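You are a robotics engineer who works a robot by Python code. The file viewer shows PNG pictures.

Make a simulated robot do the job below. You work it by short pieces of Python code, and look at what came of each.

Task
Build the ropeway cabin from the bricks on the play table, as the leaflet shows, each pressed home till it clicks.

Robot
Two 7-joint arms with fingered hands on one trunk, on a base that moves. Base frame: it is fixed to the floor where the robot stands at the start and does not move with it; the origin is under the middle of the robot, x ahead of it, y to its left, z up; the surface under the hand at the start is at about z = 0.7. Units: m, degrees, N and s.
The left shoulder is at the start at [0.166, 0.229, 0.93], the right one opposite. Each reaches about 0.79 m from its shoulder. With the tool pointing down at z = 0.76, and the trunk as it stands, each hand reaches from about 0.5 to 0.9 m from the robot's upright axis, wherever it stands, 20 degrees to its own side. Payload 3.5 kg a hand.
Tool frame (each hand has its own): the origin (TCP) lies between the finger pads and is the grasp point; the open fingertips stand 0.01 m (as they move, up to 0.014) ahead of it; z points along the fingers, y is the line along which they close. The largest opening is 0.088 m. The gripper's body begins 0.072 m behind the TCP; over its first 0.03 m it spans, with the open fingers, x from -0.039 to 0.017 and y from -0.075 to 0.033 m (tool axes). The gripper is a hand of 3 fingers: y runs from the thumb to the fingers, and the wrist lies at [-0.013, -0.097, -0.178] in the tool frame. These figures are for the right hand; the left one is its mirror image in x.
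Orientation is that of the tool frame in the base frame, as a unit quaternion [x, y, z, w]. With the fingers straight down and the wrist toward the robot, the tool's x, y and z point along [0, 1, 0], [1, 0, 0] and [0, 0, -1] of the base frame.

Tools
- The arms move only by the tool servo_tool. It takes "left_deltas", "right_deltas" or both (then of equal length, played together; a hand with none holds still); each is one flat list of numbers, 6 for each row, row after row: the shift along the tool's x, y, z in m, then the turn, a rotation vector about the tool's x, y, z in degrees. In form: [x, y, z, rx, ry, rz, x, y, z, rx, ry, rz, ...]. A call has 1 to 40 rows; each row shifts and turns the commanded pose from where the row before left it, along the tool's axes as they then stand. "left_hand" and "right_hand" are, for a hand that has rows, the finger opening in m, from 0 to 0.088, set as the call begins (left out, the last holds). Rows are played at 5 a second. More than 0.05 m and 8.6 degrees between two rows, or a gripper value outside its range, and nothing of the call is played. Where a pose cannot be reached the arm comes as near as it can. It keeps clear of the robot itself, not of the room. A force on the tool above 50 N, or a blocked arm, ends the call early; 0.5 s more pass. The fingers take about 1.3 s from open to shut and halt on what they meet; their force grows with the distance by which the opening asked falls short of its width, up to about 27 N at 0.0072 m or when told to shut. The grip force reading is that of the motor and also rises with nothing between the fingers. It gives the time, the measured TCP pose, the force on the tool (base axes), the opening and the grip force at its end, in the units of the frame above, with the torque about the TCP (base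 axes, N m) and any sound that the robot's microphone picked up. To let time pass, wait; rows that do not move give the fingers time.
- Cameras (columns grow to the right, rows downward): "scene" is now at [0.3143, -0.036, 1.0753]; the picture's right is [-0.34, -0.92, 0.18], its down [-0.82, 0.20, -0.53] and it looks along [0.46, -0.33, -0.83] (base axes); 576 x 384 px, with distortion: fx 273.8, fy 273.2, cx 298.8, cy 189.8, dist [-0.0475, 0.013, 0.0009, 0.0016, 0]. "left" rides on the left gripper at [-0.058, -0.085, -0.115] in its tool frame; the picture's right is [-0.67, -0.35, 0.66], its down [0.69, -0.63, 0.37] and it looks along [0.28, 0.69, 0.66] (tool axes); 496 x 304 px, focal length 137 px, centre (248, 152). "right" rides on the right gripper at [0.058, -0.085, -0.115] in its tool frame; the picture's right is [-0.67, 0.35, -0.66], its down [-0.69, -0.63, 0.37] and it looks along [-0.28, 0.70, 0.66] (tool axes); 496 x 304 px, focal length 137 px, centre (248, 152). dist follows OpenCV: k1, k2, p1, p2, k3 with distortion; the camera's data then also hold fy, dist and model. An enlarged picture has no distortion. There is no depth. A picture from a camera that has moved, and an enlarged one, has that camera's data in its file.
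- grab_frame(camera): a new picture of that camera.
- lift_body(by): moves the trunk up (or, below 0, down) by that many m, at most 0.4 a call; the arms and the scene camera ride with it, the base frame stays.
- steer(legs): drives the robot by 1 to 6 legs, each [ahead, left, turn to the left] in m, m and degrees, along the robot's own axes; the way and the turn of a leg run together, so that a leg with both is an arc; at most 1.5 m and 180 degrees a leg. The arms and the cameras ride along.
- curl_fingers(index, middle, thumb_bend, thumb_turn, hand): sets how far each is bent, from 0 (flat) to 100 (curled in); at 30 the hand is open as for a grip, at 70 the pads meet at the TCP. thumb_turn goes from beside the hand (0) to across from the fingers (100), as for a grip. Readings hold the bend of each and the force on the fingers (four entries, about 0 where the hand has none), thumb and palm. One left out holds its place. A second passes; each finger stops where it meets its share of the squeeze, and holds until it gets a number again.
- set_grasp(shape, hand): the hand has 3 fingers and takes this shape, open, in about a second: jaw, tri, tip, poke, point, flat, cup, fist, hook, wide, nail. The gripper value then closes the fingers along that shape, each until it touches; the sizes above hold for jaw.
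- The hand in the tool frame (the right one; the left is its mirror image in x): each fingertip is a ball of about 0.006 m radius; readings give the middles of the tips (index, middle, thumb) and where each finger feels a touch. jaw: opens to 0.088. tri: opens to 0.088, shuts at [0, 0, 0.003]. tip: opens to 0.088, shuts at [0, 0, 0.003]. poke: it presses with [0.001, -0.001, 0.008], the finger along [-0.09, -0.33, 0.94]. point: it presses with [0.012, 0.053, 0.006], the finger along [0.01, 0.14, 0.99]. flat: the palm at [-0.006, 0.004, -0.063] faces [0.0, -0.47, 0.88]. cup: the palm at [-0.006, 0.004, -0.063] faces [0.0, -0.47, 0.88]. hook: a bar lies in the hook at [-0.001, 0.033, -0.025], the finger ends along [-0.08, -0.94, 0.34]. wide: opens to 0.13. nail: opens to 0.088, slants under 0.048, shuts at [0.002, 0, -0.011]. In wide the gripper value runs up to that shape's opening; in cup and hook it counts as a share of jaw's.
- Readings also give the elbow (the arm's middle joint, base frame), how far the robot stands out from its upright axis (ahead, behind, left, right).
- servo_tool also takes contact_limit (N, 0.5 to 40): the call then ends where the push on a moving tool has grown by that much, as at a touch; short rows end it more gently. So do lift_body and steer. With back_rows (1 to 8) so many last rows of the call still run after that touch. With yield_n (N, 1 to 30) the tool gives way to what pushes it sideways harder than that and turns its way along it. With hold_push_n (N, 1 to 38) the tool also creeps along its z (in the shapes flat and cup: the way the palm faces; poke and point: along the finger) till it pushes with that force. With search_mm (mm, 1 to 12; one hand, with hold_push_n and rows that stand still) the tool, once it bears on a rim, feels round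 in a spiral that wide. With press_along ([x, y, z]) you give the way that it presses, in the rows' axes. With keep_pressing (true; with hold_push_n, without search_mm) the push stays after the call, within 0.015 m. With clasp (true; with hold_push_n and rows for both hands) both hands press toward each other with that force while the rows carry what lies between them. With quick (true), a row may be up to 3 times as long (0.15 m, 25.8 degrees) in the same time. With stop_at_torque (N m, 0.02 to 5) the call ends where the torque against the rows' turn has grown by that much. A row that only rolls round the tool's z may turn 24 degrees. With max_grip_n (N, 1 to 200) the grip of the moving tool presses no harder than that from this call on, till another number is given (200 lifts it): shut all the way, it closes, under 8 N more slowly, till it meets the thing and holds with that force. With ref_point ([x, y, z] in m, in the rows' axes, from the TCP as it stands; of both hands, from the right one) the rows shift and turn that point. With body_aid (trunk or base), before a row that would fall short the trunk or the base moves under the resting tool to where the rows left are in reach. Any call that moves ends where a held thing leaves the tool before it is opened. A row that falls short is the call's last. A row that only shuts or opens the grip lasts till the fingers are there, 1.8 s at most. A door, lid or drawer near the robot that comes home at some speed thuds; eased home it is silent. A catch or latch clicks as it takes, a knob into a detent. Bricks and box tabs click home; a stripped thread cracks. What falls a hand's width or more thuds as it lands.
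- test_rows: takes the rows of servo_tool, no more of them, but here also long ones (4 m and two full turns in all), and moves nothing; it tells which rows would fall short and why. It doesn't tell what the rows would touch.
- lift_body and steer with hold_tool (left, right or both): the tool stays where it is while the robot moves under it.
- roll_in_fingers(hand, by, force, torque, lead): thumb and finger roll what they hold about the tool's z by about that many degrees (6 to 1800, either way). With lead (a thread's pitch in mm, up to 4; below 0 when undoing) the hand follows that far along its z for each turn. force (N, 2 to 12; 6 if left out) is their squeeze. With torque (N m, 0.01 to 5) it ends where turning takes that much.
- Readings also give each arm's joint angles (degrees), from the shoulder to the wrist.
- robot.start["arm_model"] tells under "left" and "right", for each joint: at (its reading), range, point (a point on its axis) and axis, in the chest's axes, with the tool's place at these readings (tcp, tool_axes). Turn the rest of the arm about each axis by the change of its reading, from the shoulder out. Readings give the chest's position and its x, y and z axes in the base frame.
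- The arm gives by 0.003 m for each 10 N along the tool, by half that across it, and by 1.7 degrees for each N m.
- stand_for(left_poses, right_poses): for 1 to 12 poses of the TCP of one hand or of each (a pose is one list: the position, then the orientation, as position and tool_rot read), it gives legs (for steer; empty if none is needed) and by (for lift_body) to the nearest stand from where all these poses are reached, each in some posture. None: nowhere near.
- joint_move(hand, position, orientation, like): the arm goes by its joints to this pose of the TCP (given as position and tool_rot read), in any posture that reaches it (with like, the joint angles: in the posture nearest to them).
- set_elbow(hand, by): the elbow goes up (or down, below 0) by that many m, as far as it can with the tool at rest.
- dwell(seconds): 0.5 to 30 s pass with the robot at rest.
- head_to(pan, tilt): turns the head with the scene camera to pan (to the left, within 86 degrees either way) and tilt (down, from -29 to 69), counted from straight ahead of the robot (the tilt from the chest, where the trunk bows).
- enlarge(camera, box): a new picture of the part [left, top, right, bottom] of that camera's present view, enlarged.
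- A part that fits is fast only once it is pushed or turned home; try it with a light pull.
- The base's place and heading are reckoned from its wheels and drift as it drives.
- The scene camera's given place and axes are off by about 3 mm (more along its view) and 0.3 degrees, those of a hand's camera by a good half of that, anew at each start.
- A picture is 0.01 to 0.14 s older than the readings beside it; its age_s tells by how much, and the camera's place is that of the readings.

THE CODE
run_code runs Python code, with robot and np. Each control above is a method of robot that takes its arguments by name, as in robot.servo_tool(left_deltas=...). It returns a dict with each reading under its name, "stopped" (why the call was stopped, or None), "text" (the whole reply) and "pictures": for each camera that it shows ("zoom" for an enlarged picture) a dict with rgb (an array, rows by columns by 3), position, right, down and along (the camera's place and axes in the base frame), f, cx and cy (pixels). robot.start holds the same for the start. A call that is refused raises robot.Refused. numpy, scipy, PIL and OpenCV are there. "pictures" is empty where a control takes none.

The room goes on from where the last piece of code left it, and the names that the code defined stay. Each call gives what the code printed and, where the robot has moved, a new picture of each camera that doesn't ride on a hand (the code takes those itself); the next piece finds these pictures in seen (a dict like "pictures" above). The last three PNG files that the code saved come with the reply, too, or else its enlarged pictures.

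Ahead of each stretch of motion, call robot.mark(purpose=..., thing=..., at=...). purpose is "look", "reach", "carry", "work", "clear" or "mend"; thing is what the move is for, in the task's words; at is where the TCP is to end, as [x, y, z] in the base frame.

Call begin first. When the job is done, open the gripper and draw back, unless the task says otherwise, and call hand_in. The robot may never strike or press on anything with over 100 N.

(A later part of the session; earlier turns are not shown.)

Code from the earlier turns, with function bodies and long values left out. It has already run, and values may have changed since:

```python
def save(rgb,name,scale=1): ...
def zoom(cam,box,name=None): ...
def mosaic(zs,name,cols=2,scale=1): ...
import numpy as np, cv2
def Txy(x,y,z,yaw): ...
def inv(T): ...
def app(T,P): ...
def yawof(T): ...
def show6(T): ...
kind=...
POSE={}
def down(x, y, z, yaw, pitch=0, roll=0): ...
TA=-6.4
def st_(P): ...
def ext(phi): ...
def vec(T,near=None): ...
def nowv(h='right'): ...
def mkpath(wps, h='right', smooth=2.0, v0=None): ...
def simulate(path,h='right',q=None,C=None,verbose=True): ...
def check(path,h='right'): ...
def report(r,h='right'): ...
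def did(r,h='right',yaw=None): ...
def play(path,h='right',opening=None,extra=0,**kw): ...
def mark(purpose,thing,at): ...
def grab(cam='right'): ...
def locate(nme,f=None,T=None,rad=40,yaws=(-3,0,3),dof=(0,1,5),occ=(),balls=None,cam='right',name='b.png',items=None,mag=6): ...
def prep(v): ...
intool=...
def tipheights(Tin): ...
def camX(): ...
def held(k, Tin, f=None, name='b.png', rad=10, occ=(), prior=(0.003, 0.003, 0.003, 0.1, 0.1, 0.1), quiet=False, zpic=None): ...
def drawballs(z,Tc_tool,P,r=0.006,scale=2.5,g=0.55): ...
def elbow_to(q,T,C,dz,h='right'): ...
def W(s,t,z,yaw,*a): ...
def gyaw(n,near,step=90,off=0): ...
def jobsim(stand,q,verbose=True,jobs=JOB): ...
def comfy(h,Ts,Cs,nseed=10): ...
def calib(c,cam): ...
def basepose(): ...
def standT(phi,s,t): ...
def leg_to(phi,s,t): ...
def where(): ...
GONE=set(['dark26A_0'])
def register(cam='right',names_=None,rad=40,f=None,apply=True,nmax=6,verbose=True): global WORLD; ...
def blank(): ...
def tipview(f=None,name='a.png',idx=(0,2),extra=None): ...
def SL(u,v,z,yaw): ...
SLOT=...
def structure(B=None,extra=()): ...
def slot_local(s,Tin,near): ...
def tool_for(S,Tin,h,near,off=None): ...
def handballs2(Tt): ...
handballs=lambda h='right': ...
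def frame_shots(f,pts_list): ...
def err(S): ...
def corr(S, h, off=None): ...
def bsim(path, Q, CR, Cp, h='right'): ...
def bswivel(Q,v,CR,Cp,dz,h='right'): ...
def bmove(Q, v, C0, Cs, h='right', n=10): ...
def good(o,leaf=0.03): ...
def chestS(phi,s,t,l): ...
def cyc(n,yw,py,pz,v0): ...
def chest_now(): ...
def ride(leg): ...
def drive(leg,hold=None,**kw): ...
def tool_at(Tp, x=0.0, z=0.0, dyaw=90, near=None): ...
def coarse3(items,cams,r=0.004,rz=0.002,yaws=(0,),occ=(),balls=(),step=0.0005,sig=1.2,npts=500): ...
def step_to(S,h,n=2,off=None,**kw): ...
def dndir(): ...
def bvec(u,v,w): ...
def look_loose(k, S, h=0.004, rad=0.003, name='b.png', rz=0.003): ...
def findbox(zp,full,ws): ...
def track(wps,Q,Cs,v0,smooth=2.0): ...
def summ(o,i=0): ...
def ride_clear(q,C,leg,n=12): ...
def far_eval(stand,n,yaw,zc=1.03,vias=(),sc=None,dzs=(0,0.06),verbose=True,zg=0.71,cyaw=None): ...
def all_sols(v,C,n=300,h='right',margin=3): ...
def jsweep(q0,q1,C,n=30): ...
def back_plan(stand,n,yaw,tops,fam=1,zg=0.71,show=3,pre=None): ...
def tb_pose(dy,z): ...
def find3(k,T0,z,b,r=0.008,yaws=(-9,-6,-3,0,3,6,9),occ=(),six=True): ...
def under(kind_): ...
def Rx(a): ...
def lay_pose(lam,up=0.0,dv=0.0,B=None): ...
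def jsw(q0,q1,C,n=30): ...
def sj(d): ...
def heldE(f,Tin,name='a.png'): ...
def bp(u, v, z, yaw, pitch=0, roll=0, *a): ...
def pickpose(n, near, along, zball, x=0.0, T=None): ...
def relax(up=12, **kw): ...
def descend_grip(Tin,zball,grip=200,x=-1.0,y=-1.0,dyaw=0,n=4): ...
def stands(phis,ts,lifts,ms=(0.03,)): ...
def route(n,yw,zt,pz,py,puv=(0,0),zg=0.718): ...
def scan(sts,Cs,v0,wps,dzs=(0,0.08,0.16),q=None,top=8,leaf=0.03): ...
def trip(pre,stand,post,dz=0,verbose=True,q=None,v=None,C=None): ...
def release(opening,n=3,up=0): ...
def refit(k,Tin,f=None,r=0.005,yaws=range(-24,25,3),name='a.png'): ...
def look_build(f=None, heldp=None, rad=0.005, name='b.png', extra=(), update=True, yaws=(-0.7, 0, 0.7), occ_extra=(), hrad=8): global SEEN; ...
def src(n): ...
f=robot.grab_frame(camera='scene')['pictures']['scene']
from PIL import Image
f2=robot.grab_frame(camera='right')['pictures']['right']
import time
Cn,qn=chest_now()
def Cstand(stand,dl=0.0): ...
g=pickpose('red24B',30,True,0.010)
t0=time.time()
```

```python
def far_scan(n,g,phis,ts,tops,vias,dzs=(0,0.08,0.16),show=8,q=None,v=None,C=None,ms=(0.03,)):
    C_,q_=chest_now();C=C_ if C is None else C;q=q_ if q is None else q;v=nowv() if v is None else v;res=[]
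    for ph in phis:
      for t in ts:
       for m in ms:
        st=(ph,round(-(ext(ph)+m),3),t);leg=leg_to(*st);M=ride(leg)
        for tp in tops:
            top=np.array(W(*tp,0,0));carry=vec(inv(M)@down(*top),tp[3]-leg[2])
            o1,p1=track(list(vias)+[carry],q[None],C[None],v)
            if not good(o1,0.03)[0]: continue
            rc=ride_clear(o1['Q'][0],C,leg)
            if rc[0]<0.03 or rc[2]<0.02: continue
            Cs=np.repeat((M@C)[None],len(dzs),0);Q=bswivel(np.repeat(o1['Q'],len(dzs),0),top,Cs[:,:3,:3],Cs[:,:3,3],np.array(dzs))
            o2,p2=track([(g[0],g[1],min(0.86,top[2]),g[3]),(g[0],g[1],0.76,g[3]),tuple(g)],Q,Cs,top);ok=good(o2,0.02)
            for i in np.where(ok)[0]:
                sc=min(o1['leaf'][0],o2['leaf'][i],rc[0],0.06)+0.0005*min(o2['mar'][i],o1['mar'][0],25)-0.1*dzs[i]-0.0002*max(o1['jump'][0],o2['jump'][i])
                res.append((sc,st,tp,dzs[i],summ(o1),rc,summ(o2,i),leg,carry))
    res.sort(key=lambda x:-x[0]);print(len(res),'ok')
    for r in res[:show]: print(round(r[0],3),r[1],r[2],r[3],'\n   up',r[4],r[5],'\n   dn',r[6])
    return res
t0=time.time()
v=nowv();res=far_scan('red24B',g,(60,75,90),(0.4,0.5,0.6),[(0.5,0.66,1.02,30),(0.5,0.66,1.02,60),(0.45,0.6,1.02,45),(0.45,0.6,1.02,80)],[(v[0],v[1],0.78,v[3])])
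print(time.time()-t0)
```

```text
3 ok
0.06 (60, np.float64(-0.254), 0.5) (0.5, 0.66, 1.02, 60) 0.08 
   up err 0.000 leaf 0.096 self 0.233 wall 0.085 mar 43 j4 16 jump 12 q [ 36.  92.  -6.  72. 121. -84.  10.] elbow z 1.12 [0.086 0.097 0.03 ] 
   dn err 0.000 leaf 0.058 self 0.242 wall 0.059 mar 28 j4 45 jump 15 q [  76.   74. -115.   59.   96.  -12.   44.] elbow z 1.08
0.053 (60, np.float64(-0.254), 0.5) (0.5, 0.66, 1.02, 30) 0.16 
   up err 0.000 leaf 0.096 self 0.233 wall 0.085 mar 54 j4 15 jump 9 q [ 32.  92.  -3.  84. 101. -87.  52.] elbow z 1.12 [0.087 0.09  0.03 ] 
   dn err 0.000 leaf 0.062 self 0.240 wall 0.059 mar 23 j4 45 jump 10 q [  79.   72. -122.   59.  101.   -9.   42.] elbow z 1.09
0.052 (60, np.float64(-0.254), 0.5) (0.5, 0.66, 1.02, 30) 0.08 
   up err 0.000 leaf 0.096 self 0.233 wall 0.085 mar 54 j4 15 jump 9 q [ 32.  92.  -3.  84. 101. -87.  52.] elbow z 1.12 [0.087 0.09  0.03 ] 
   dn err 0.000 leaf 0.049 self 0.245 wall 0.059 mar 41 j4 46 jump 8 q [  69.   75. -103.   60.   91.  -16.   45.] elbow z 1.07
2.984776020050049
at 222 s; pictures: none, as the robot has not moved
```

```python
t0=time.time()
tops=[(s,t,z,y) for (s,t) in ((0.5,0.66),(0.42,0.62),(0.5,0.55)) for z in (1.0,1.04) for y in (30,60)]
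res=far_scan('red24B',g,(55,60,65,70,75),(0.45,0.5,0.55,0.6),tops,[(v[0],v[1],0.78,v[3])],dzs=(0,0.08),show=10)
print(time.time()-t0)
print([ (r[1],r[2],round(r[0],3)) for r in res if r[3]==0][:10])
```

```text
11 ok
0.062 (60, np.float64(-0.254), 0.5) (0.5, 0.66, 1.04, 30) 0.08 
   up err 0.000 leaf 0.096 self 0.233 wall 0.083 mar 52 j4 15 jump 10 q [ 36.  93.  -5.  83. 103. -90.  52.] elbow z 1.12 [0.093 0.09  0.03 ] 
   dn err 0.000 leaf 0.060 self 0.241 wall 0.059 mar 27 j4 45 jump 9 q [  77.   73. -118.   59.   98.  -10.   43.] elbow z 1.08
0.061 (65, np.float64(-0.249), 0.45) (0.5, 0.66, 1.0, 60) 0.08 
   up err 0.000 leaf 0.096 self 0.233 wall 0.084 mar 45 j4 16 jump 12 q [ 28.  93.  -3.  73. 119. -79.  11.] elbow z 1.11 [0.086 0.095 0.03 ] 
   dn err 0.000 leaf 0.059 self 0.242 wall 0.059 mar 26 j4 44 jump 15 q [  77.   73. -120.   58.   97.  -11.   49.] elbow z 1.08
0.06 (65, np.float64(-0.249), 0.45) (0.5, 0.66, 1.04, 30) 0.08 
   up err 0.000 leaf 0.096 self 0.233 wall 0.084 mar 50 j4 15 jump 10 q [ 33.  95.  -4.  82. 102. -89.  55.] elbow z 1.13 [0.1   0.088 0.03 ] 
   dn err 0.000 leaf 0.062 self 0.241 wall 0.059 mar 20 j4 44 jump 9 q [  79.   73. -125.   58.  101.   -9.   47.] elbow z 1.09
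0.06 (60, np.float64(-0.254), 0.5) (0.5, 0.66, 1.04, 60) 0.08 
   up err 0.000 leaf 0.096 self 0.233 wall 0.083 mar 42 j4 15 jump 14 q [ 40.  92.  -8.  71. 122. -88.  11.] elbow z 1.12 [0.092 0.097 0.03 ] 
   dn err 0.000 leaf 0.062 self 0.240 wall 0.059 mar 21 j4 45 jump 12 q [  79.   72. -123.   59.  103.   -8.   41.] elbow z 1.09
0.052 (55, np.float64(-0.257), 0.55) (0.5, 0.66, 1.04, 60) 0.08 
   up err 0.001 leaf 0.096 self 0.233 wall 0.083 mar 41 j4 15 jump 13 q [ 45.  90.  -9.  70. 123. -91.   9.] elbow z 1.12 [0.088 0.097 0.03 ] 
   dn err 0.000 leaf 0.051 self 0.243 wall 0.059 mar 25 j4 46 jump 12 q [  73.   74. -108.   60.   97.  -13.   37.] elbow z 1.07
0.049 (60, np.float64(-0.254), 0.5) (0.5, 0.66, 1.0, 60) 0.08 
   up err 0.001 leaf 0.096 self 0.233 wall 0.084 mar 44 j4 16 jump 13 q [ 32.  91.  -5.  74. 120. -81.   9.] elbow z 1.11 [0.08  0.097 0.03 ] 
   dn err 0.000 leaf 0.048 self 0.245 wall 0.059 mar 29 j4 46 jump 15 q [  68.   75. -100.   60.   90.  -17.   45.] elbow z 1.07
0.048 (65, np.float64(-0.249), 0.45) (0.5, 0.66, 1.0, 30) 0.08 
   up err 0.000 leaf 0.096 self 0.233 wall 0.084 mar 54 j4 15 jump 8 q [ 26.  93.  -1.  84.  97. -84.  55.] elbow z 1.11 [0.086 0.087 0.03 ] 
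   dn err 0.000 leaf 0.045 self 0.246 wall 0.059 mar 40 j4 44 jump 7 q [ 67.  76. -99.  58.  88. -19.  50.] elbow z 1.07
0.046 (55, np.float64(-0.257), 0.55) (0.5, 0.66, 1.04, 30) 0.08 
   up err 0.000 leaf 0.096 self 0.233 wall 0.083 mar 54 j4 15 jump 9 q [ 39.  91.  -6.  83. 103. -91.  49.] elbow z 1.12 [0.09 0.09 0.03] 
   dn err 0.000 leaf 0.043 self 0.245 wall 0.059 mar 42 j4 46 jump 8 q [ 68.  74. -98.  60.  93. -17.  38.] elbow z 1.07
0.037 (55, np.float64(-0.257), 0.55) (0.5, 0.66, 1.0, 60) 0.08 
   up err 0.001 leaf 0.096 self 0.233 wall 0.084 mar 43 j4 16 jump 13 q [ 37.  88.  -7.  73. 121. -84.   6.] elbow z 1.10 [0.074 0.097 0.03 ] 
   dn err 0.000 leaf 0.036 self 0.246 wall 0.059 mar 28 j4 46 jump 15 q [ 64.  75. -91.  60.  90. -20.  38.] elbow z 1.06
0.032 (60, np.float64(-0.254), 0.5) (0.5, 0.66, 1.0, 30) 0.08 
   up err 0.000 leaf 0.096 self 0.233 wall 0.084 mar 56 j4 15 jump 8 q [ 29.  91.  -2.  85.  98. -85.  52.] elbow z 1.11 [0.08 0.09 0.03] 
   dn err 0.000 leaf 0.029 self 0.247 wall 0.059 mar 41 j4 46 jump 6 q [ 58.  75. -81.  60.  85. -25.  44.] elbow z 1.05
23.761107444763184
[]
at 222 s; pictures: none, as the robot has not moved
```

```python
r=res[0];st,tp,dz,leg,carry=r[1],r[2],r[3],r[7],r[8];print(leg,carry.round(3),st_(carry[:3]).round(3))
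def full_far(g,st,tp,dz,place,st2,vias,tp2=None,dz2=0,vb=None):
    C,q=chest_now();leg=leg_to(*st);M=ride(leg);top=np.array(W(*tp,0,0));carry=vec(inv(M)@down(*top),tp[3]-leg[2])
    o1,p1=track(list(vias)+[carry],q[None],C[None],nowv());print('up  ',summ(o1))
    Q=bswivel(o1['Q'],carry,C[None,:3,:3],C[None,:3,3],dz) if dz else o1['Q'];print('ride',ride_clear(Q[0],C,leg),Q[0].round(0))
    C2=M@C;o2,p2=track([(g[0],g[1],0.86,g[3]),(g[0],g[1],0.76,g[3]),tuple(g)],Q,C2[None],top);print('down',summ(o2))
    top2=np.array(W(*(tp2 or tp),0,0))
    o3,p3=track([(g[0],g[1],0.86,g[3]),top2],o2['Q'],C2[None],g);print('lift',summ(o3))
    M2=standT(*st2)@inv(standT(*st));C3=M2@C2;v3=vec(M2@down(*top2),top2[3]+st2[0]-st[0])
    Q=bswivel(o3['Q'],v3,C3[None,:3,:3],C3[None,:3,3],dz2) if dz2 else o3['Q']
    print('back at',st_(v3[:3]).round(3),v3[3])
    o4,p4=track(place,Q,C3[None],v3);print('place',summ(o4),good(o4))
    return dict(leg=leg,carry=carry,top=top,p1=p1)
Tin0=Txy(0,0,0,0)
c=app(POSE['base'],[-0.034,0,0]);print(c)
pl=[(c[0],c[1],0.80,12.9),(c[0],c[1],0.727,12.9)]
for st2 in ((32,-0.38,0.335),(32,-0.39,0.36),(25,-0.38,0.36)):
  for dz2 in (0,-0.08):
    print(st2,dz2);F=full_far(g,st,tp,dz,pl,st2,[(v[0],v[1],0.78,v[3])],dz2=dz2)
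```

```text
[0.20690649127211172, 0.03061855381241036, 27.879069774823968] [ 0.606 -0.398  1.04   2.121  0.     0.   ] [0.367 0.12  1.04 ]
[ 0.39981901 -0.16195388  0.7       ]
(32, -0.38, 0.335) 0
up   err 0.000 leaf 0.096 self 0.233 wall 0.083 mar 52 j4 15 jump 10 q [ 36.  93.  -5.  83. 103. -90.  52.] elbow z 1.12
ride [0.164 0.09  0.03 ] [ 118.  106. -107.   85.  109.  -67.   46.]
down err 0.000 leaf 0.060 self 0.241 wall 0.059 mar 27 j4 45 jump 9 q [  77.   73. -118.   59.   98.  -10.   43.] elbow z 1.08
lift err 0.000 leaf 0.067 self 0.242 wall 0.063 mar 27 j4 47 jump 9 q [ 121.  106. -110.   85.  109.  -67.   46.] elbow z 1.21
back at [0.361 0.122 1.04 ] 2.0
place err 0.000 leaf 0.031 self 0.218 wall 0.073 mar 27 j4 11 jump 12 q [  87.   71. -119.  125.   35.  -70.  142.] elbow z 1.11 [ True]
(32, -0.38, 0.335) -0.08
up   err 0.000 leaf 0.096 self 0.233 wall 0.083 mar 52 j4 15 jump 10 q [ 36.  93.  -5.  83. 103. -90.  52.] elbow z 1.12
ride [0.164 0.09  0.03 ] [ 118.  106. -107.   85.  109.  -67.   46.]
down err 0.000 leaf 0.060 self 0.241 wall 0.059 mar 27 j4 45 jump 9 q [  77.   73. -118.   59.   98.  -10.   43.] elbow z 1.08
lift err 0.000 leaf 0.067 self 0.242 wall 0.063 mar 27 j4 47 jump 9 q [ 121.  106. -110.   85.  109.  -67.   46.] elbow z 1.21
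back at [0.361 0.122 1.04 ] 2.0
place err 0.000 leaf 0.031 self 0.218 wall 0.073 mar 50 j4 12 jump 8 q [ 23.  60. -38. 124.  43. -88.  98.] elbow z 0.93 [ True]
(32, -0.39, 0.36) 0
up   err 0.000 leaf 0.096 self 0.233 wall 0.083 mar 52 j4 15 jump 10 q [ 36.  93.  -5.  83. 103. -90.  52.] elbow z 1.12
ride [0.164 0.09  0.03 ] [ 118.  106. -107.   85.  109.  -67.   46.]
down err 0.000 leaf 0.060 self 0.241 wall 0.059 mar 27 j4 45 jump 9 q [  77.   73. -118.   59.   98.  -10.   43.] elbow z 1.08
lift err 0.000 leaf 0.067 self 0.242 wall 0.063 mar 27 j4 47 jump 9 q [ 121.  106. -110.   85.  109.  -67.   46.] elbow z 1.21
back at [0.351 0.147 1.04 ] 2.0
place err 0.000 leaf 0.031 self 0.229 wall 0.073 mar 26 j4 11 jump 13 q [  86.   76. -120.  125.   31.  -65.  139.] elbow z 1.12 [ True]
(32, -0.39, 0.36) -0.08
up   err 0.000 leaf 0.096 self 0.233 wall 0.083 mar 52 j4 15 jump 10 q [ 36.  93.  -5.  83. 103. -90.  52.] elbow z 1.12
ride [0.164 0.09  0.03 ] [ 118.  106. -107.   85.  109.  -67.   46.]
down err 0.000 leaf 0.060 self 0.241 wall 0.059 mar 27 j4 45 jump 9 q [  77.   73. -118.   59.   98.  -10.   43.] elbow z 1.08
lift err 0.000 leaf 0.067 self 0.242 wall 0.063 mar 27 j4 47 jump 9 q [ 121.  106. -110.   85.  109.  -67.   46.] elbow z 1.21
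back at [0.351 0.147 1.04 ] 2.0
place err 0.001 leaf 0.031 self 0.229 wall 0.073 mar 50 j4 13 jump 9 q [ 18.  63. -33. 124.  43. -83.  94.] elbow z 0.94 [ True]
(25, -0.38, 0.36) 0
up   err 0.000 leaf 0.096 self 0.233 wall 0.083 mar 52 j4 15 jump 10 q [ 36.  93.  -5.  83. 103. -90.  52.] elbow z 1.12
ride [0.164 0.09  0.03 ] [ 118.  106. -107.   85.  109.  -67.   46.]
down err 0.000 leaf 0.060 self 0.241 wall 0.059 mar 27 j4 45 jump 9 q [  77.   73. -118.   59.   98.  -10.   43.] elbow z 1.08
lift err 0.000 leaf 0.067 self 0.242 wall 0.063 mar 27 j4 47 jump 9 q [ 121.  106. -110.   85.  109.  -67.   46.] elbow z 1.21
back at [0.329 0.059 1.04 ] -5.0
place err 0.000 leaf 0.031 self 0.225 wall 0.073 mar 29 j4 14 jump 11 q [  87.   67. -116.  122.   36.  -66.  135.] elbow z 1.11 [ True]
(25, -0.38, 0.36) -0.08
up   err 0.000 leaf 0.096 self 0.233 wall 0.083 mar 52 j4 15 jump 10 q [ 36.  93.  -5.  83. 103. -90.  52.] elbow z 1.12
ride [0.164 0.09  0.03 ] [ 118.  106. -107.   85.  109.  -67.   46.]
down err 0.000 leaf 0.060 self 0.241 wall 0.059 mar 27 j4 45 jump 9 q [  77.   73. -118.   59.   98.  -10.   43.] elbow z 1.08
lift err 0.000 leaf 0.067 self 0.242 wall 0.063 mar 27 j4 47 jump 9 q [ 121.  106. -110.   85.  109.  -67.   46.] elbow z 1.21
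back at [0.329 0.059 1.04 ] -5.0
place err 0.000 leaf 0.031 self 0.220 wall 0.073 mar 51 j4 15 jump 8 q [ 28.  56. -40. 121.  44. -87.  91.] elbow z 0.92 [ True]
at 222 s; pictures: none, as the robot has not moved
```

```python
v=nowv();mark('clear','red 2x4 brick',(v[0],v[1],0.78))
r=release(0.078,n=4)
print(r['stopped'])
```

```text
t=224.0 stop=None | tcp [ 413.9 -225.7  722.3] ypr [12.64 -0.13  0.39] | F [0.9, -0.4, -0.3] M [0.01, -0.01, -0.01] | open 0.0789 grip 0.0 ff [0.1, 0.0, 0.0, 0.0, 0.0, 0.1]
   q [6.2, 60.9, -20.5, 124.5, 41.4, -78.8, 84.2] elbow [0.184, -0.5131, 0.9356] clear [0.098, 0.068, 0.23] chest [-0.0808, -0.0928, 1.0997] tips [[0.0046, 0.045, 0.0025], [-0.0104, 0.0446, 0.0035], [-0.0002, -0.0456, 0.0031]]
   * left_mean force : [0.03, -0.12, 0.21]
   * right_mean force : [0.01, 0.01, 0.19]
   * right joints allow a turn about the tool's z of : [110.0, -50.0]
None
at 224 s; pictures: scene
```

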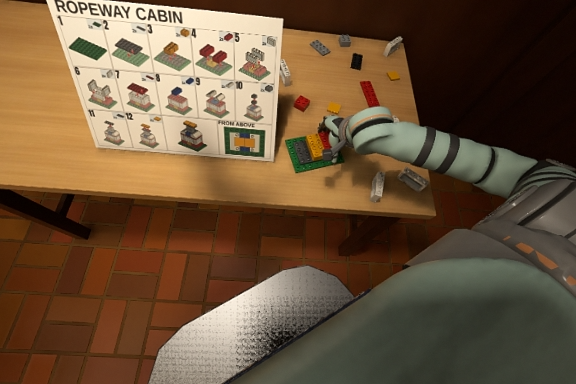

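```python
v=nowv();st=(60,-0.254,0.5);leg=leg_to(*st);M=ride(leg);top=np.array(W(0.5,0.66,1.04,30,0,0));carry=vec(inv(M)@down(*top),30-leg[2])
p=mkpath([(v[0],v[1],0.78,v[3]),carry]);check(p)
mark('reach','second red 2x4 brick',g[:3])
r=play(p,opening=0.088)
```

```text
sim: rows 12 ikerr 0.0002 leaf 0.096@1 table/wall 0.079 self 0.233 jointmargin 14(j4) q_end [ 35.  95.  -5.  83. 104. -89.  52.] elbow [ 0.257 -0.518  1.127]
test: every row is in reach
t=226.7 stop=None | tcp [ 605.9 -394.9 1041.2] ypr [ 2.25 -0.    0.16] | F [0.1, 0.5, -0.1] M [0.02, 0.03, 0.0] | open 0.0865 grip 0.1 ff [0.0, 0.1, 0.0, 0.0, 0.0, 0.0]
   q [33.6, 94.5, -2.4, 84.0, 103.3, -89.4, 52.7] elbow [0.2528, -0.519, 1.1282] clear [0.268, 0.217, 0.259] chest [-0.0791, -0.0928, 1.1002] tips [[0.0058, 0.05, 0.0024], [-0.0093, 0.0504, 0.0031], [0.0, -0.0498, 0.0007]]
   * right joints allow a turn about the tool's z of : [80.0, -80.0]
at 227 s; pictures: scene
```

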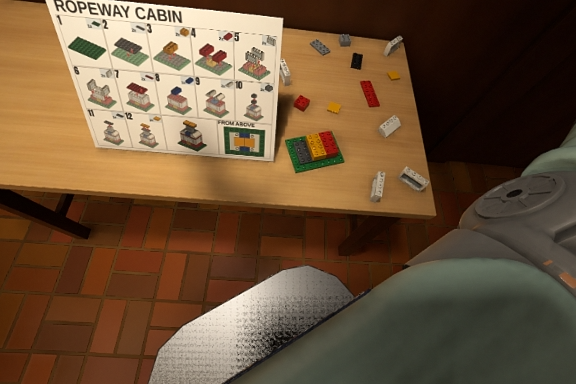

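```python
z1=zoom('scene',(275,120,355,184));z2=zoom('scene',(355,150,445,210));z3=zoom('scene',(355,100,415,150))
mosaic([z1,z2,z3],'a.png',cols=2)
z4=zoom('scene',(190,20,285,90));z5=zoom('scene',(75,65,175,130));
mosaic([z4,z5],'b.png',cols=2)
z6=zoom('scene',(170,112,280,162));z7=zoom('scene',(160,70,280,130))
mosaic([z6,z7],'c.png',cols=2)
```

```text
at 227 s; pictures: a.png, b.png, c.png
```

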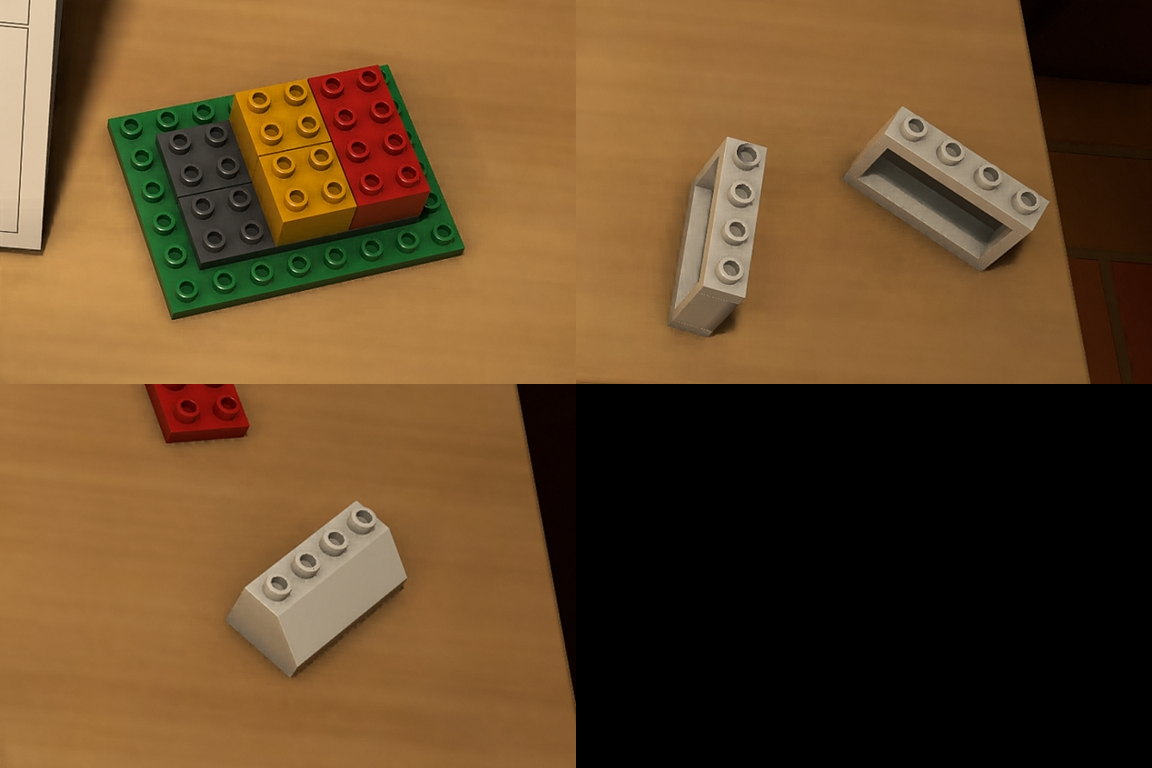

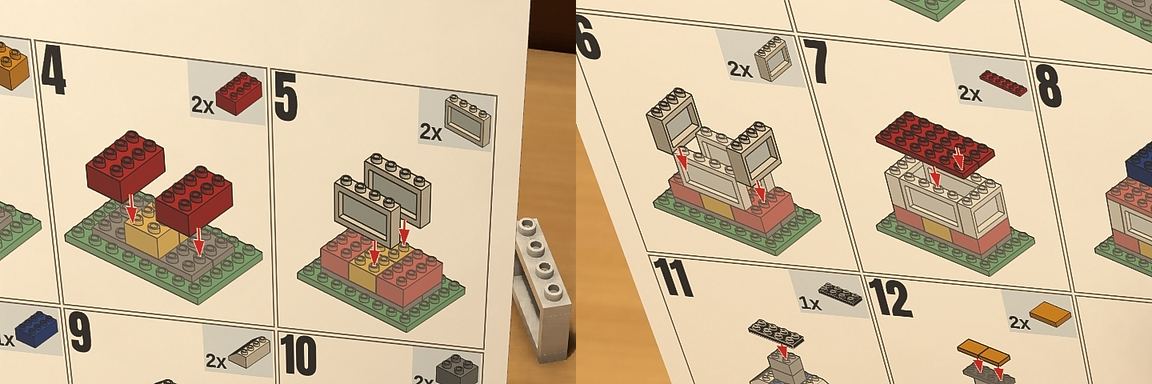

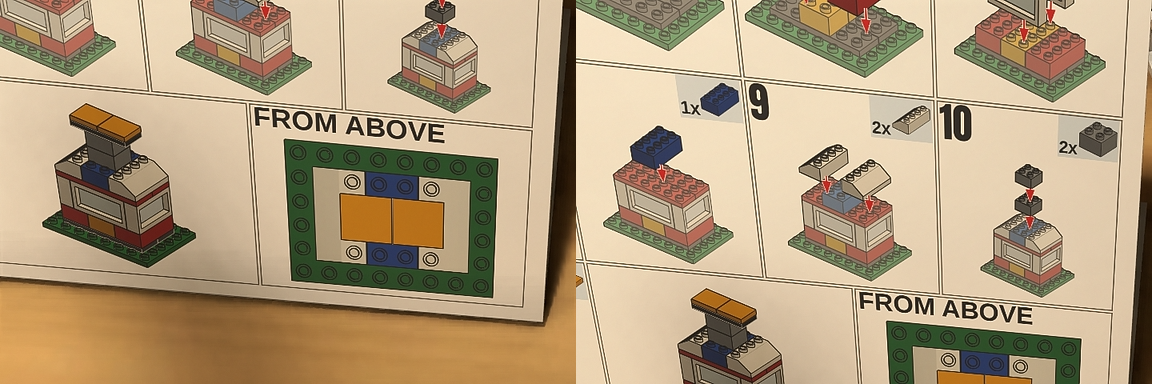

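```python
r=did(robot.set_elbow(hand='right',by=0.08),'right')
C,q=chest_now();leg=leg_to(*st);print(leg,ride_clear(q,C,leg))
T=trip(None,st,[(g[0],g[1],0.86,g[3]),(g[0],g[1],0.76,g[3]),tuple(g)])
```

```text
t=228.6 stop=None | tcp [ 606.  -395.3 1040.7] ypr [ 2.09 -0.16 -0.17] | F [0.5, -0.1, 1.0] M [-0.01, 0.02, -0.02] | open 0.0865 grip 0.1 ff [0.0, 0.0, 0.0, 0.0, 0.0, 0.0]
   q [93.6, 107.5, -79.9, 87.0, 109.0, -69.5, 47.6] elbow [0.2382, -0.5167, 1.1979] clear [0.267, 0.217, 0.25] chest [-0.08, -0.0927, 1.1021] tips [[0.0058, 0.05, 0.0024], [-0.0093, 0.0504, 0.0031], [0.0, -0.0498, 0.0007]]
[0.20698403818234734, 0.030553853458043893, 27.879069774823968] [0.155 0.092 0.03 ]
(60, -0.254, 0.5) [ 0.207  0.031 27.879] 
   
  ride [0.155 0.092 0.03 ] to [0.498 0.663 1.041] 30.0 
  post err 0.000 leaf 0.044 self 0.247 wall 0.059 mar 40 j4 47 jump 7 q [ 65.  76. -94.  61.  86. -19.  47.] elbow z 1.06 [ True]
at 229 s; pictures: scene
```

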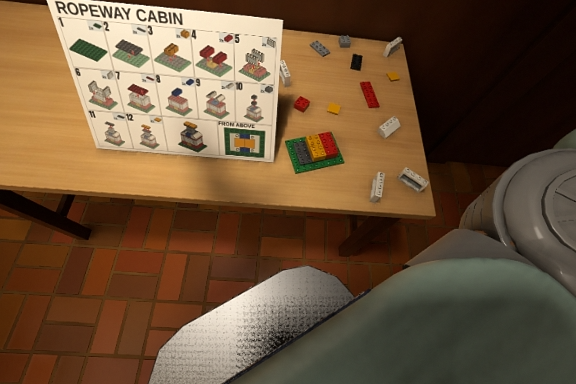

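```python
r=drive(leg)
f=grab();register(f=f);save(f['rgb'],'a.png') if False else Image.fromarray(f['rgb']).resize((992,608),Image.BICUBIC).save('a.png')
print(where(),st_(nowv()[:3]),nowv())
```

```text
t=231.0 stop=None | tcp [ 801.4  137.8 1041. ] ypr [30.64 -0.06 -0.1 ] | F [0.0, -0.4, 0.1] M [0.0, -0.02, 0.0] | open 0.0865 grip 0.1 ff [0.0, 0.0, 0.1, 0.0, 0.0, 0.1]
   q [93.4, 107.5, -79.7, 87.0, 109.0, -69.5, 47.6] elbow [0.5309, -0.1394, 1.1996] clear [0.153, 0.089, 0.25] chest [0.0516, 0.0803, 1.1018] tips [[0.0058, 0.05, 0.0024], [-0.0093, 0.0504, 0.0031], [0.0, -0.0498, 0.0007]]
   stand [60.321 -0.254  0.509]
reg [('red24B', 0.93, 0.96, [-0.4, -1.5], -0.05), ('greyB', 0.89, 0.98, [-0.2, -1.4], -0.01), ('red26B', 0.95, 0.92, [2.4, -0.1], -0.01), ('slopeB', 0.94, 0.96, [-0.1, -1.1], -0.04)]
shift mm [-0.1 -1.1] yaw -0.08 resid 2.6
[60.4   -0.254  0.509] [0.50117735 0.67597584 1.041     ] [ 0.80140428  0.1388974   1.041      30.72314693 -0.05655533 -0.09960138]
at 231 s; pictures: scene, a.png
```

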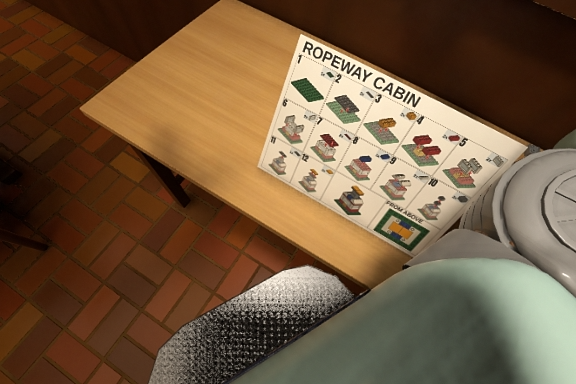

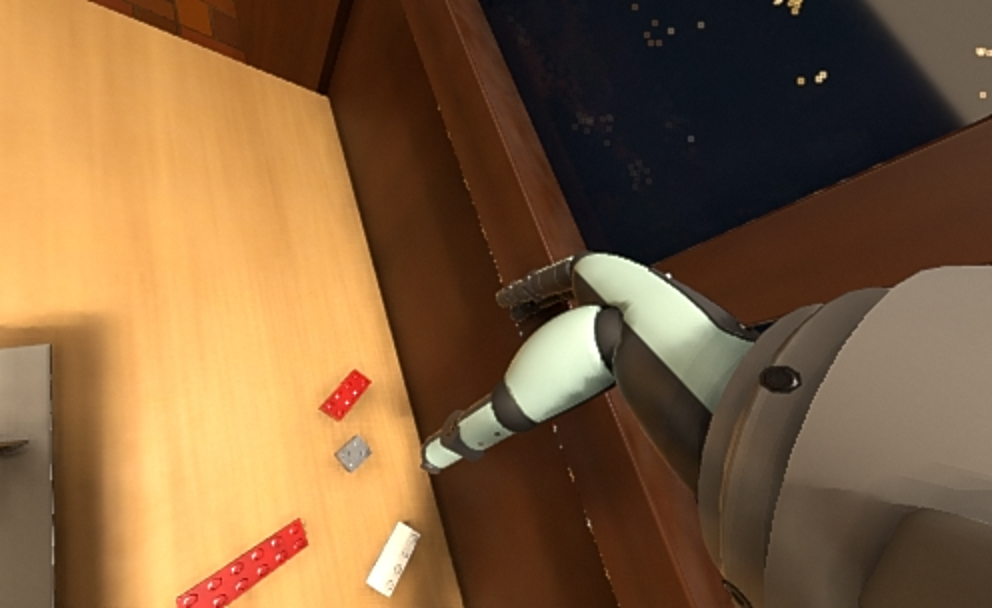

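```python
g=pickpose('red24B',30,True,0.010);hov=g.copy();hov[2]+=0.026
p=mkpath([(g[0],g[1],0.86,g[3]),hov]);s=check(p)
print(np.array(p)[:,2].round(3)); 
k=int(np.argmax(np.array(p)[:,2]<0.83));print(k)
sim=simulate(p[:k+1])
r=play(p[:k+1])
```

```text
sim: rows 9 ikerr 0.0002 leaf 0.062@8 table/wall 0.063 self 0.250 jointmargin 40(j2) q_end [ 66.  82. -95.  68.  82. -21.  52.] elbow [ 0.579 -0.055  1.088]
test: every row is in reach
[1.03  0.999 0.956 0.913 0.869 0.826 0.782 0.75  0.739]
5
sim: rows 6 ikerr 0.0002 leaf 0.101@5 table/wall 0.063 self 0.250 jointmargin 40(j2) q_end [ 74.  92. -92.  77.  90. -33.  49.] elbow [ 0.571 -0.083  1.135]
t=232.7 stop=None | tcp [829.4 158.7 825.5] ypr [30.72  0.    0.  ] | F [-0.3, -0.5, -0.6] M [0.0, -0.02, 0.01] | open 0.0866 grip 0.0 ff [0.0, 0.1, 0.1, 0.0, 0.0, 0.1]
   q [72.3, 92.6, -88.7, 78.5, 89.1, -33.9, 49.5] elbow [0.5658, -0.0882, 1.1324] clear [0.096, 0.063, 0.252] chest [0.0535, 0.0804, 1.0982] tips [[0.0058, 0.05, 0.0024], [-0.0089, 0.0508, 0.0026], [0.0, -0.0498, 0.0007]]
   * right joints allow a turn about the tool's z of : [110.0, 0.0]
at 233 s; pictures: scene
```

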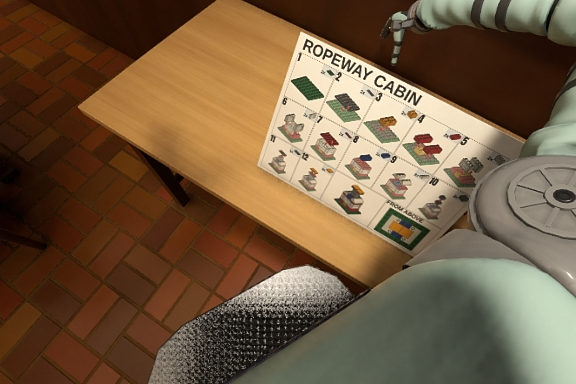

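```python
f=grab()
T,z=locate('red24B',f,name=None);POSE['red24B']=T
g=pickpose('red24B',30,True,0.010);hov=g.copy();hov[2]+=0.026
s=simulate(mkpath([hov,g]))
p=mkpath([hov]);r=play(p)
f=grab();T,z=locate('red24B',f);Tin=intool(T,z);print(show6(Tin))
```

```text
red24B score 0.98 xyz(mm) [831.19 154.22 700.  ] ypr [30.54  0.    0.  ] shift [ 2.  -1.6  0. ] frac 0.94 rms 0.52 
   6dof xyz(mm) [831.18 154.27 700.21] ypr [ 3.059e+01 -2.600e-01  3.000e-02] sd [0.12 0.04 0.29 0.22 0.21 0.1 ] 0.5
sim: rows 5 ikerr 0.0001 leaf 0.044@4 table/wall 0.059 self 0.250 jointmargin 55(j3) q_end [ 63.  80. -92.  65.  81. -20.  52.] elbow [ 0.58  -0.051  1.066]
t=234.8 stop=None | tcp [831.7 156.2 741.3] ypr [30.31  0.    0.  ] | F [0.2, -0.4, 0.5] M [0.04, -0.04, -0.02] | open 0.0866 grip 0.1 ff [0.1, 0.0, 0.0, 0.0, 0.0, 0.0]
   q [66.2, 83.5, -92.9, 69.5, 81.5, -22.5, 52.8] elbow [0.573, -0.0611, 1.0908] clear [0.06, 0.061, 0.251] chest [0.0531, 0.0802, 1.0963] tips [[0.0058, 0.05, 0.0024], [-0.0089, 0.0508, 0.0026], [0.0, -0.0498, 0.0007]]
   * right joints allow a turn about the tool's z of : [0.0, 0.0]
red24B score 0.94 xyz(mm) [829.77 156.1  700.  ] ypr [30.57  0.    0.  ] shift [-1.4  1.9  0. ] frac 0.93 rms 0.53 
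   6dof xyz(mm) [830.21 156.11 699.41] ypr [30.65 -0.22 -0.04] sd [0.16 0.04 0.24 0.22 0.2  0.1 ] 0.51
xyz(mm) [ 0.55 -1.29 41.47] ypr [ 8.9650e+01 -1.2000e-01  1.7999e+02]
at 235 s; pictures: scene, b.png
```

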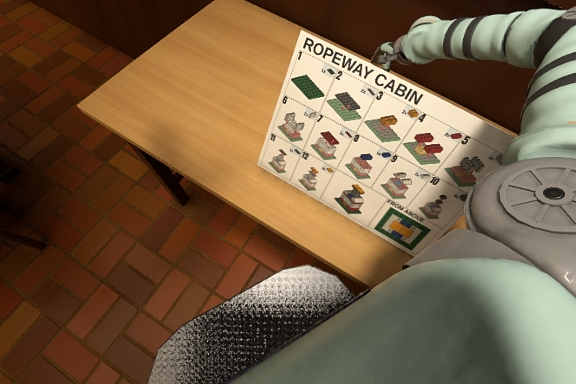

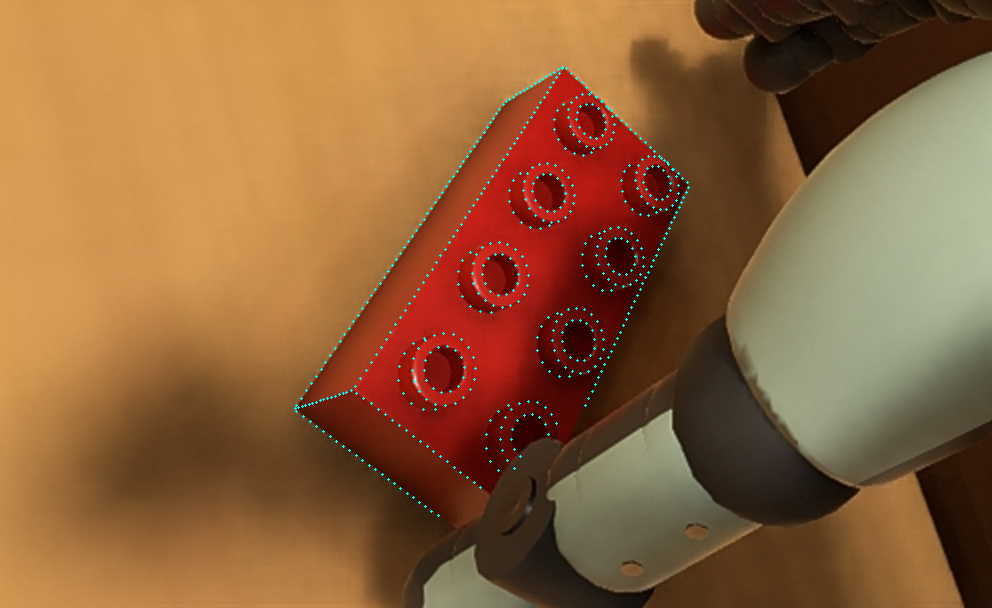

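```python
Tin=descend_grip(Tin,14,grip=12)
Tin,z=held('b24',Tin)
```

```text
t=235.8 stop=None | tcp [831.5 158.  715.4] ypr [30.31 -0.04  0.16] | F [0.7, 0.1, 0.7] M [0.01, 0.0, -0.01] | open 0.0866 grip 0.1 ff [0.0, 0.0, 0.0, 0.0, 0.0, 0.0]
   q [63.7, 80.0, -92.7, 65.7, 80.1, -19.8, 53.0] elbow [0.5749, -0.0538, 1.0748] clear [0.045, 0.061, 0.25] chest [0.0533, 0.0802, 1.0963] tips [[0.0058, 0.05, 0.0024], [-0.0089, 0.0508, 0.0026], [0.0, -0.0498, 0.0007]]
   * right joints allow a turn about the tool's z of : [0.0, 0.0]
t=237.7 stop=None | tcp [831.6 157.8 715.6] ypr [30.31  0.    0.  ] | F [0.0, 0.7, -0.5] M [-0.01, 0.02, -0.01] | open 0.0599 grip 11.7 ff [7.4, 4.1, 0.1, 0.0, 11.4, 0.0]
   q [63.7, 80.0, -92.7, 65.7, 80.0, -19.8, 53.0] elbow [0.5749, -0.0538, 1.0748] clear [0.045, 0.061, 0.25] chest [0.0532, 0.0802, 1.0963] tips [[0.0047, 0.0354, 0.0033], [-0.0084, 0.0355, 0.003], [0.0, -0.0358, 0.0021]]
   * left_mean force : [0.32, 0.0, 0.04]
   * right_mean force : [0.18, -0.12, 0.15]
   * right_touch : [[0.0048, 0.0314, 0.0032], [-0.0094, 0.0312, 0.004], [-0.0008, -0.0321, 0.0031]]
   * right joints allow a turn about the tool's z of : [0.0, 0.0]
held b24 xyz(mm) [ 0.02 -0.73 16.3 ] ypr [ 89.63   0.19 179.83] sd [0.21 0.03 0.26 0.22 0.21 0.11] frac 0.97 rms 0.51
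at 238 s; pictures: scene, b.png
```

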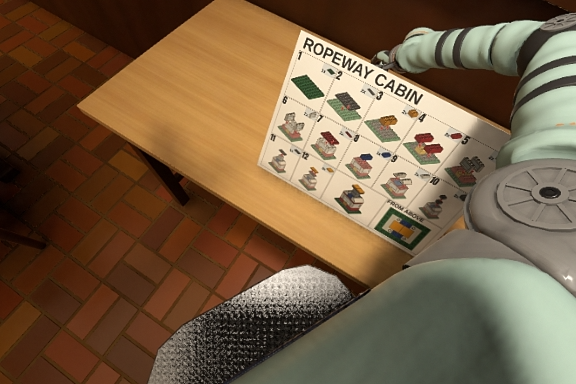

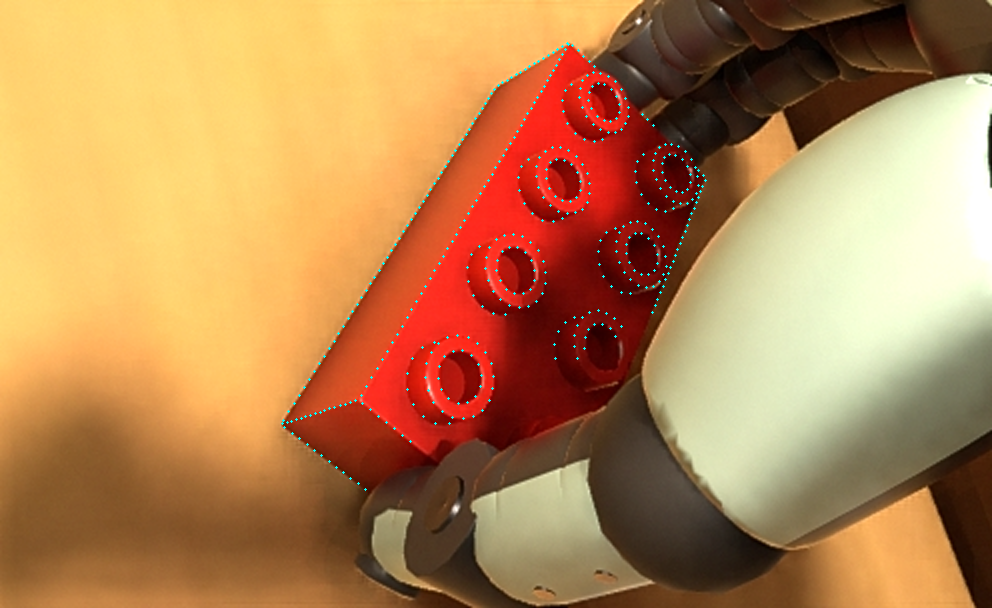

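```python
TinB=Tin.copy()
C,q=chest_now();v=nowv()
top=np.array(W(0.5,0.66,1.04,30,0,0))
o3,p3=track([(v[0],v[1],0.86,v[3]),top],q[None],C[None],v);print('lift',summ(o3))
def bpos(u,v_,z,yaw): P=app(POSE['base'],np.array([u,v_,z])/1000);return (P[0],P[1],P[2],yaw)
def ppos(n,z,yaw): P=POSE[n][:3,3];return (P[0],P[1],z,yaw)
Y=12.9
seq=[('rL',[bpos(-36,0,100,Y),bpos(-36,0,29,Y)]),
     ('w1',[bpos(-36,0,70,Y),ppos('win1',0.775,70.6),ppos('win1',0.735,70.6)]),
     ('wF',[ppos('win1',0.79,70.6),bpos(0,24,95,Y),bpos(0,24,67,Y)]),
     ('w2',[bpos(0,24,100,Y),ppos('win2',0.785,-41),ppos('win2',0.735,-41)]),
     ('wN',[ppos('win2',0.79,-41),bpos(0,-24,95,Y),bpos(0,-24,67,Y)])]
def seqsim(seq,Q,C,v,verbose=True):
    ok=True;worst=[]
    for n,w in seq:
        o,p=track(w,Q,C[None],v);Q=o['Q'];v=p[-1]
        if verbose: print('  ',n,summ(o),good(o,0.02))
        worst.append((o['err'][0],o['leaf'][0],o['j4'][0],o['mar'][0],o['self'][0]))
    return Q,v,np.array(worst)
st0=where()
for st2 in ((32,-0.39,0.335),(32,-0.42,0.36),(25,-0.42,0.36),(32,-0.45,0.36),(20,-0.45,0.33)):
  for dz2 in (0,-0.1):
    M2=ride(leg_to(*st2));C3=M2@C;v3=vec(M2@down(*top),top[3]+st2[0]-st0[0])
    Q=bswivel(o3['Q'],v3,C3[None,:3,:3],C3[None,:3,3],dz2) if dz2 else o3['Q']
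    print(st2,dz2);seqsim(seq,Q,C3,v3)
```

```text
lift err 0.000 leaf 0.051 self 0.251 wall 0.061 mar 36 j4 53 jump 8 q [ 93. 111. -79.  89. 110. -70.  47.] elbow z 1.19
(32, -0.39, 0.335) 0
   rL err 0.000 leaf 0.029 self 0.219 wall 0.075 mar 34 j4 10 jump 10 q [ 67.  76. -93. 126.  40. -76. 128.] elbow z 1.06 [ True]
   w1 err 0.001 leaf 0.029 self 0.198 wall 0.081 mar 1 j4 6 jump 33 q [  94.  112. -146.  125.   36.    9.   16.] elbow z 1.17 [False]
   wF err 0.001 leaf 0.058 self 0.214 wall 0.091 mar 11 j4 8 jump 24 q [ 48.  83. -64. 126.  49. -73. 109.] elbow z 1.06 [ True]
   w2 err 0.001 leaf 0.058 self 0.209 wall 0.081 mar 1 j4 1 jump 30 q [ -4. 106. -44. 138.  41. -81. 170.] elbow z 1.14 [False]
   wN err 0.034 leaf 0.071 self 0.193 wall 0.092 mar 1 j4 1 jump 28 q [-62. 146.  31. 129.  32. -57. 152.] elbow z 1.19 [False]
(32, -0.39, 0.335) -0.1
   rL err 0.000 leaf 0.029 self 0.219 wall 0.075 mar 34 j4 10 jump 10 q [ 67.  76. -93. 126.  40. -76. 128.] elbow z 1.06 [ True]
   w1 err 0.001 leaf 0.029 self 0.198 wall 0.081 mar 1 j4 6 jump 33 q [  94.  112. -146.  125.   36.    9.   16.] elbow z 1.17 [False]
   wF err 0.001 leaf 0.058 self 0.214 wall 0.091 mar 11 j4 8 jump 24 q [ 48.  83. -64. 126.  49. -73. 109.] elbow z 1.06 [ True]
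   w2 err 0.001 leaf 0.058 self 0.209 wall 0.081 mar 1 j4 1 jump 30 q [ -4. 106. -44. 138.  41. -81. 170.] elbow z 1.14 [False]
   wN err 0.034 leaf 0.071 self 0.193 wall 0.092 mar 1 j4 1 jump 28 q [-62. 146.  31. 129.  32. -57. 152.] elbow z 1.19 [False]
(32, -0.42, 0.36) 0
   rL err 0.000 leaf 0.029 self 0.249 wall 0.075 mar 34 j4 14 jump 10 q [ 67.  81. -93. 123.  38. -66. 122.] elbow z 1.08 [ True]
   w1 err 0.000 leaf 0.029 self 0.233 wall 0.081 mar 25 j4 12 jump 12 q [  71.  112. -122.  119.   15.   16.   35.] elbow z 1.17 [ True]
   wF err 0.000 leaf 0.058 self 0.248 wall 0.091 mar 27 j4 15 jump 35 q [ 20.  72. -25. 120.  54. -77.  86.] elbow z 0.98 [False]
   w2 err 0.000 leaf 0.058 self 0.246 wall 0.081 mar 19 j4 9 jump 15 q [-39.  83.   6. 129.  45. -82. 141.] elbow z 1.08 [ True]
   wN err 0.001 leaf 0.070 self 0.209 wall 0.092 mar 4 j4 7 jump 23 q [-59. 143.  26. 124.  27. -48. 148.] elbow z 1.20 [False]
(32, -0.42, 0.36) -0.1
   rL err 0.000 leaf 0.029 self 0.249 wall 0.075 mar 34 j4 14 jump 10 q [ 67.  81. -93. 123.  38. -66. 122.] elbow z 1.08 [ True]
   w1 err 0.000 leaf 0.029 self 0.233 wall 0.081 mar 25 j4 12 jump 12 q [  71.  112. -122.  119.   15.   16.   35.] elbow z 1.17 [ True]
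   wF err 0.000 leaf 0.058 self 0.248 wall 0.091 mar 27 j4 15 jump 35 q [ 20.  72. -25. 120.  54. -77.  86.] elbow z 0.98 [False]
   w2 err 0.000 leaf 0.058 self 0.246 wall 0.081 mar 19 j4 9 jump 15 q [-39.  83.   6. 129.  45. -82. 141.] elbow z 1.08 [ True]
   wN err 0.001 leaf 0.070 self 0.209 wall 0.092 mar 4 j4 7 jump 23 q [-59. 143.  26. 124.  27. -48. 148.] elbow z 1.20 [False]
(25, -0.42, 0.36) 0
   rL err 0.000 leaf 0.029 self 0.241 wall 0.075 mar 36 j4 18 jump 8 q [ 70.  71. -90. 117.  43. -67. 115.] elbow z 1.06 [ True]
   w1 err 0.001 leaf 0.029 self 0.237 wall 0.081 mar 1 j4 16 jump 77 q [ 51. 105. -91. 118. 163. -14. -95.] elbow z 1.15 [False]
   wF err 0.001 leaf 0.058 self 0.245 wall 0.091 mar 1 j4 17 jump 49 q [ 72.  78. -88. 116.  49. -61. 104.] elbow z 1.09 [False]
   w2 err 0.001 leaf 0.058 self 0.246 wall 0.081 mar 13 j4 8 jump 9 q [ 55. 103. -97. 130.  42. -75. 159.] elbow z 1.14 [ True]
   wN err 0.001 leaf 0.070 self 0.230 wall 0.092 mar 14 j4 6 jump 7 q [ 69.  82. -88. 126.  45. -66. 112.] elbow z 1.09 [ True]
(25, -0.42, 0.36) -0.1
   rL err 0.000 leaf 0.029 self 0.241 wall 0.075 mar 36 j4 18 jump 8 q [ 70.  71. -90. 117.  43. -67. 115.] elbow z 1.06 [ True]
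   w1 err 0.001 leaf 0.029 self 0.237 wall 0.081 mar 1 j4 16 jump 77 q [ 51. 105. -91. 118. 163. -14. -95.] elbow z 1.15 [False]
   wF err 0.001 leaf 0.058 self 0.245 wall 0.091 mar 1 j4 17 jump 49 q [ 72.  78. -88. 116.  49. -61. 104.] elbow z 1.09 [False]
   w2 err 0.001 leaf 0.058 self 0.246 wall 0.081 mar 13 j4 8 jump 9 q [ 55. 103. -97. 130.  42. -75. 159.] elbow z 1.14 [ True]
   wN err 0.001 leaf 0.070 self 0.230 wall 0.092 mar 14 j4 6 jump 7 q [ 69.  82. -88. 126.  45. -66. 112.] elbow z 1.09 [ True]
(32, -0.45, 0.36) 0
   rL err 0.000 leaf 0.029 self 0.249 wall 0.075 mar 35 j4 20 jump 9 q [ 67.  80. -91. 117.  40. -61. 116.] elbow z 1.08 [ True]
   w1 err 0.003 leaf 0.029 self 0.249 wall 0.081 mar 31 j4 18 jump 65 q [ -2. 109. -43. 113.   6.  19.  50.] elbow z 1.16 [False]
   wF err 0.001 leaf 0.058 self 0.207 wall 0.091 mar 1 j4 23 jump 37 q [-65. 144.  33. 107.  35. -34. 131.] elbow z 1.19 [False]
   w2 err 0.000 leaf 0.058 self 0.207 wall 0.081 mar 3 j4 15 jump 13 q [-33.  98.  -5. 124.  46. -73. 149.] elbow z 1.12 [False]
   wN err 0.000 leaf 0.070 self 0.217 wall 0.092 mar 1 j4 14 jump 26 q [-65. 139.  34. 118.  31. -44. 135.] elbow z 1.19 [False]
(32, -0.45, 0.36) -0.1
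   rL err 0.000 leaf 0.029 self 0.249 wall 0.075 mar 35 j4 20 jump 9 q [ 67.  80. -91. 117.  40. -61. 116.] elbow z 1.08 [ True]
   w1 err 0.003 leaf 0.029 self 0.249 wall 0.081 mar 31 j4 18 jump 65 q [ -2. 109. -43. 113.   6.  19.  50.] elbow z 1.16 [False]
   wF err 0.001 leaf 0.058 self 0.207 wall 0.091 mar 1 j4 23 jump 37 q [-65. 144.  33. 107.  35. -34. 131.] elbow z 1.19 [False]
   w2 err 0.000 leaf 0.058 self 0.207 wall 0.081 mar 3 j4 15 jump 13 q [-33.  98.  -5. 124.  46. -73. 149.] elbow z 1.12 [False]
   wN err 0.000 leaf 0.070 self 0.217 wall 0.092 mar 1 j4 14 jump 26 q [-65. 139.  34. 118.  31. -44. 135.] elbow z 1.19 [False]
(20, -0.45, 0.33) 0
   rL err 0.000 leaf 0.029 self 0.225 wall 0.075 mar 36 j4 27 jump 7 q [ 74.  58. -88. 104.  49. -65. 106.] elbow z 1.04 [ True]
   w1 err 0.001 leaf 0.029 self 0.225 wall 0.081 mar 26 j4 25 jump 52 q [  70.   93. -101.  112.  138.  -17.  -64.] elbow z 1.12 [False]
   wF err 0.001 leaf 0.058 self 0.226 wall 0.091 mar 25 j4 27 jump 45 q [ 85.  64. -97. 103.  55. -56. 101.] elbow z 1.09 [False]
   w2 err 0.001 leaf 0.058 self 0.226 wall 0.081 mar 16 j4 16 jump 9 q [  72.   90. -104.  124.   53.  -80.  156.] elbow z 1.12 [ True]
   wN err 0.001 leaf 0.070 self 0.232 wall 0.092 mar 17 j4 14 jump 7 q [ 84.  69. -98. 114.  50. -62. 109.] elbow z 1.10 [ True]
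(20, -0.45, 0.33) -0.1
   rL err 0.000 leaf 0.029 self 0.225 wall 0.075 mar 36 j4 27 jump 7 q [ 74.  58. -88. 104.  49. -65. 106.] elbow z 1.04 [ True]
   w1 err 0.001 leaf 0.029 self 0.225 wall 0.081 mar 26 j4 25 jump 52 q [  70.   93. -101.  112.  138.  -17.  -64.] elbow z 1.12 [False]
   wF err 0.001 leaf 0.058 self 0.226 wall 0.091 mar 25 j4 27 jump 45 q [ 85.  64. -97. 103.  55. -56. 101.] elbow z 1.09 [False]
   w2 err 0.001 leaf 0.058 self 0.226 wall 0.081 mar 16 j4 16 jump 9 q [  72.   90. -104.  124.   53.  -80.  156.] elbow z 1.12 [ True]
   wN err 0.001 leaf 0.070 self 0.232 wall 0.092 mar 17 j4 14 jump 7 q [ 84.  69. -98. 114.  50. -62. 109.] elbow z 1.10 [ True]
at 238 s; pictures: none, as the robot has not moved
```

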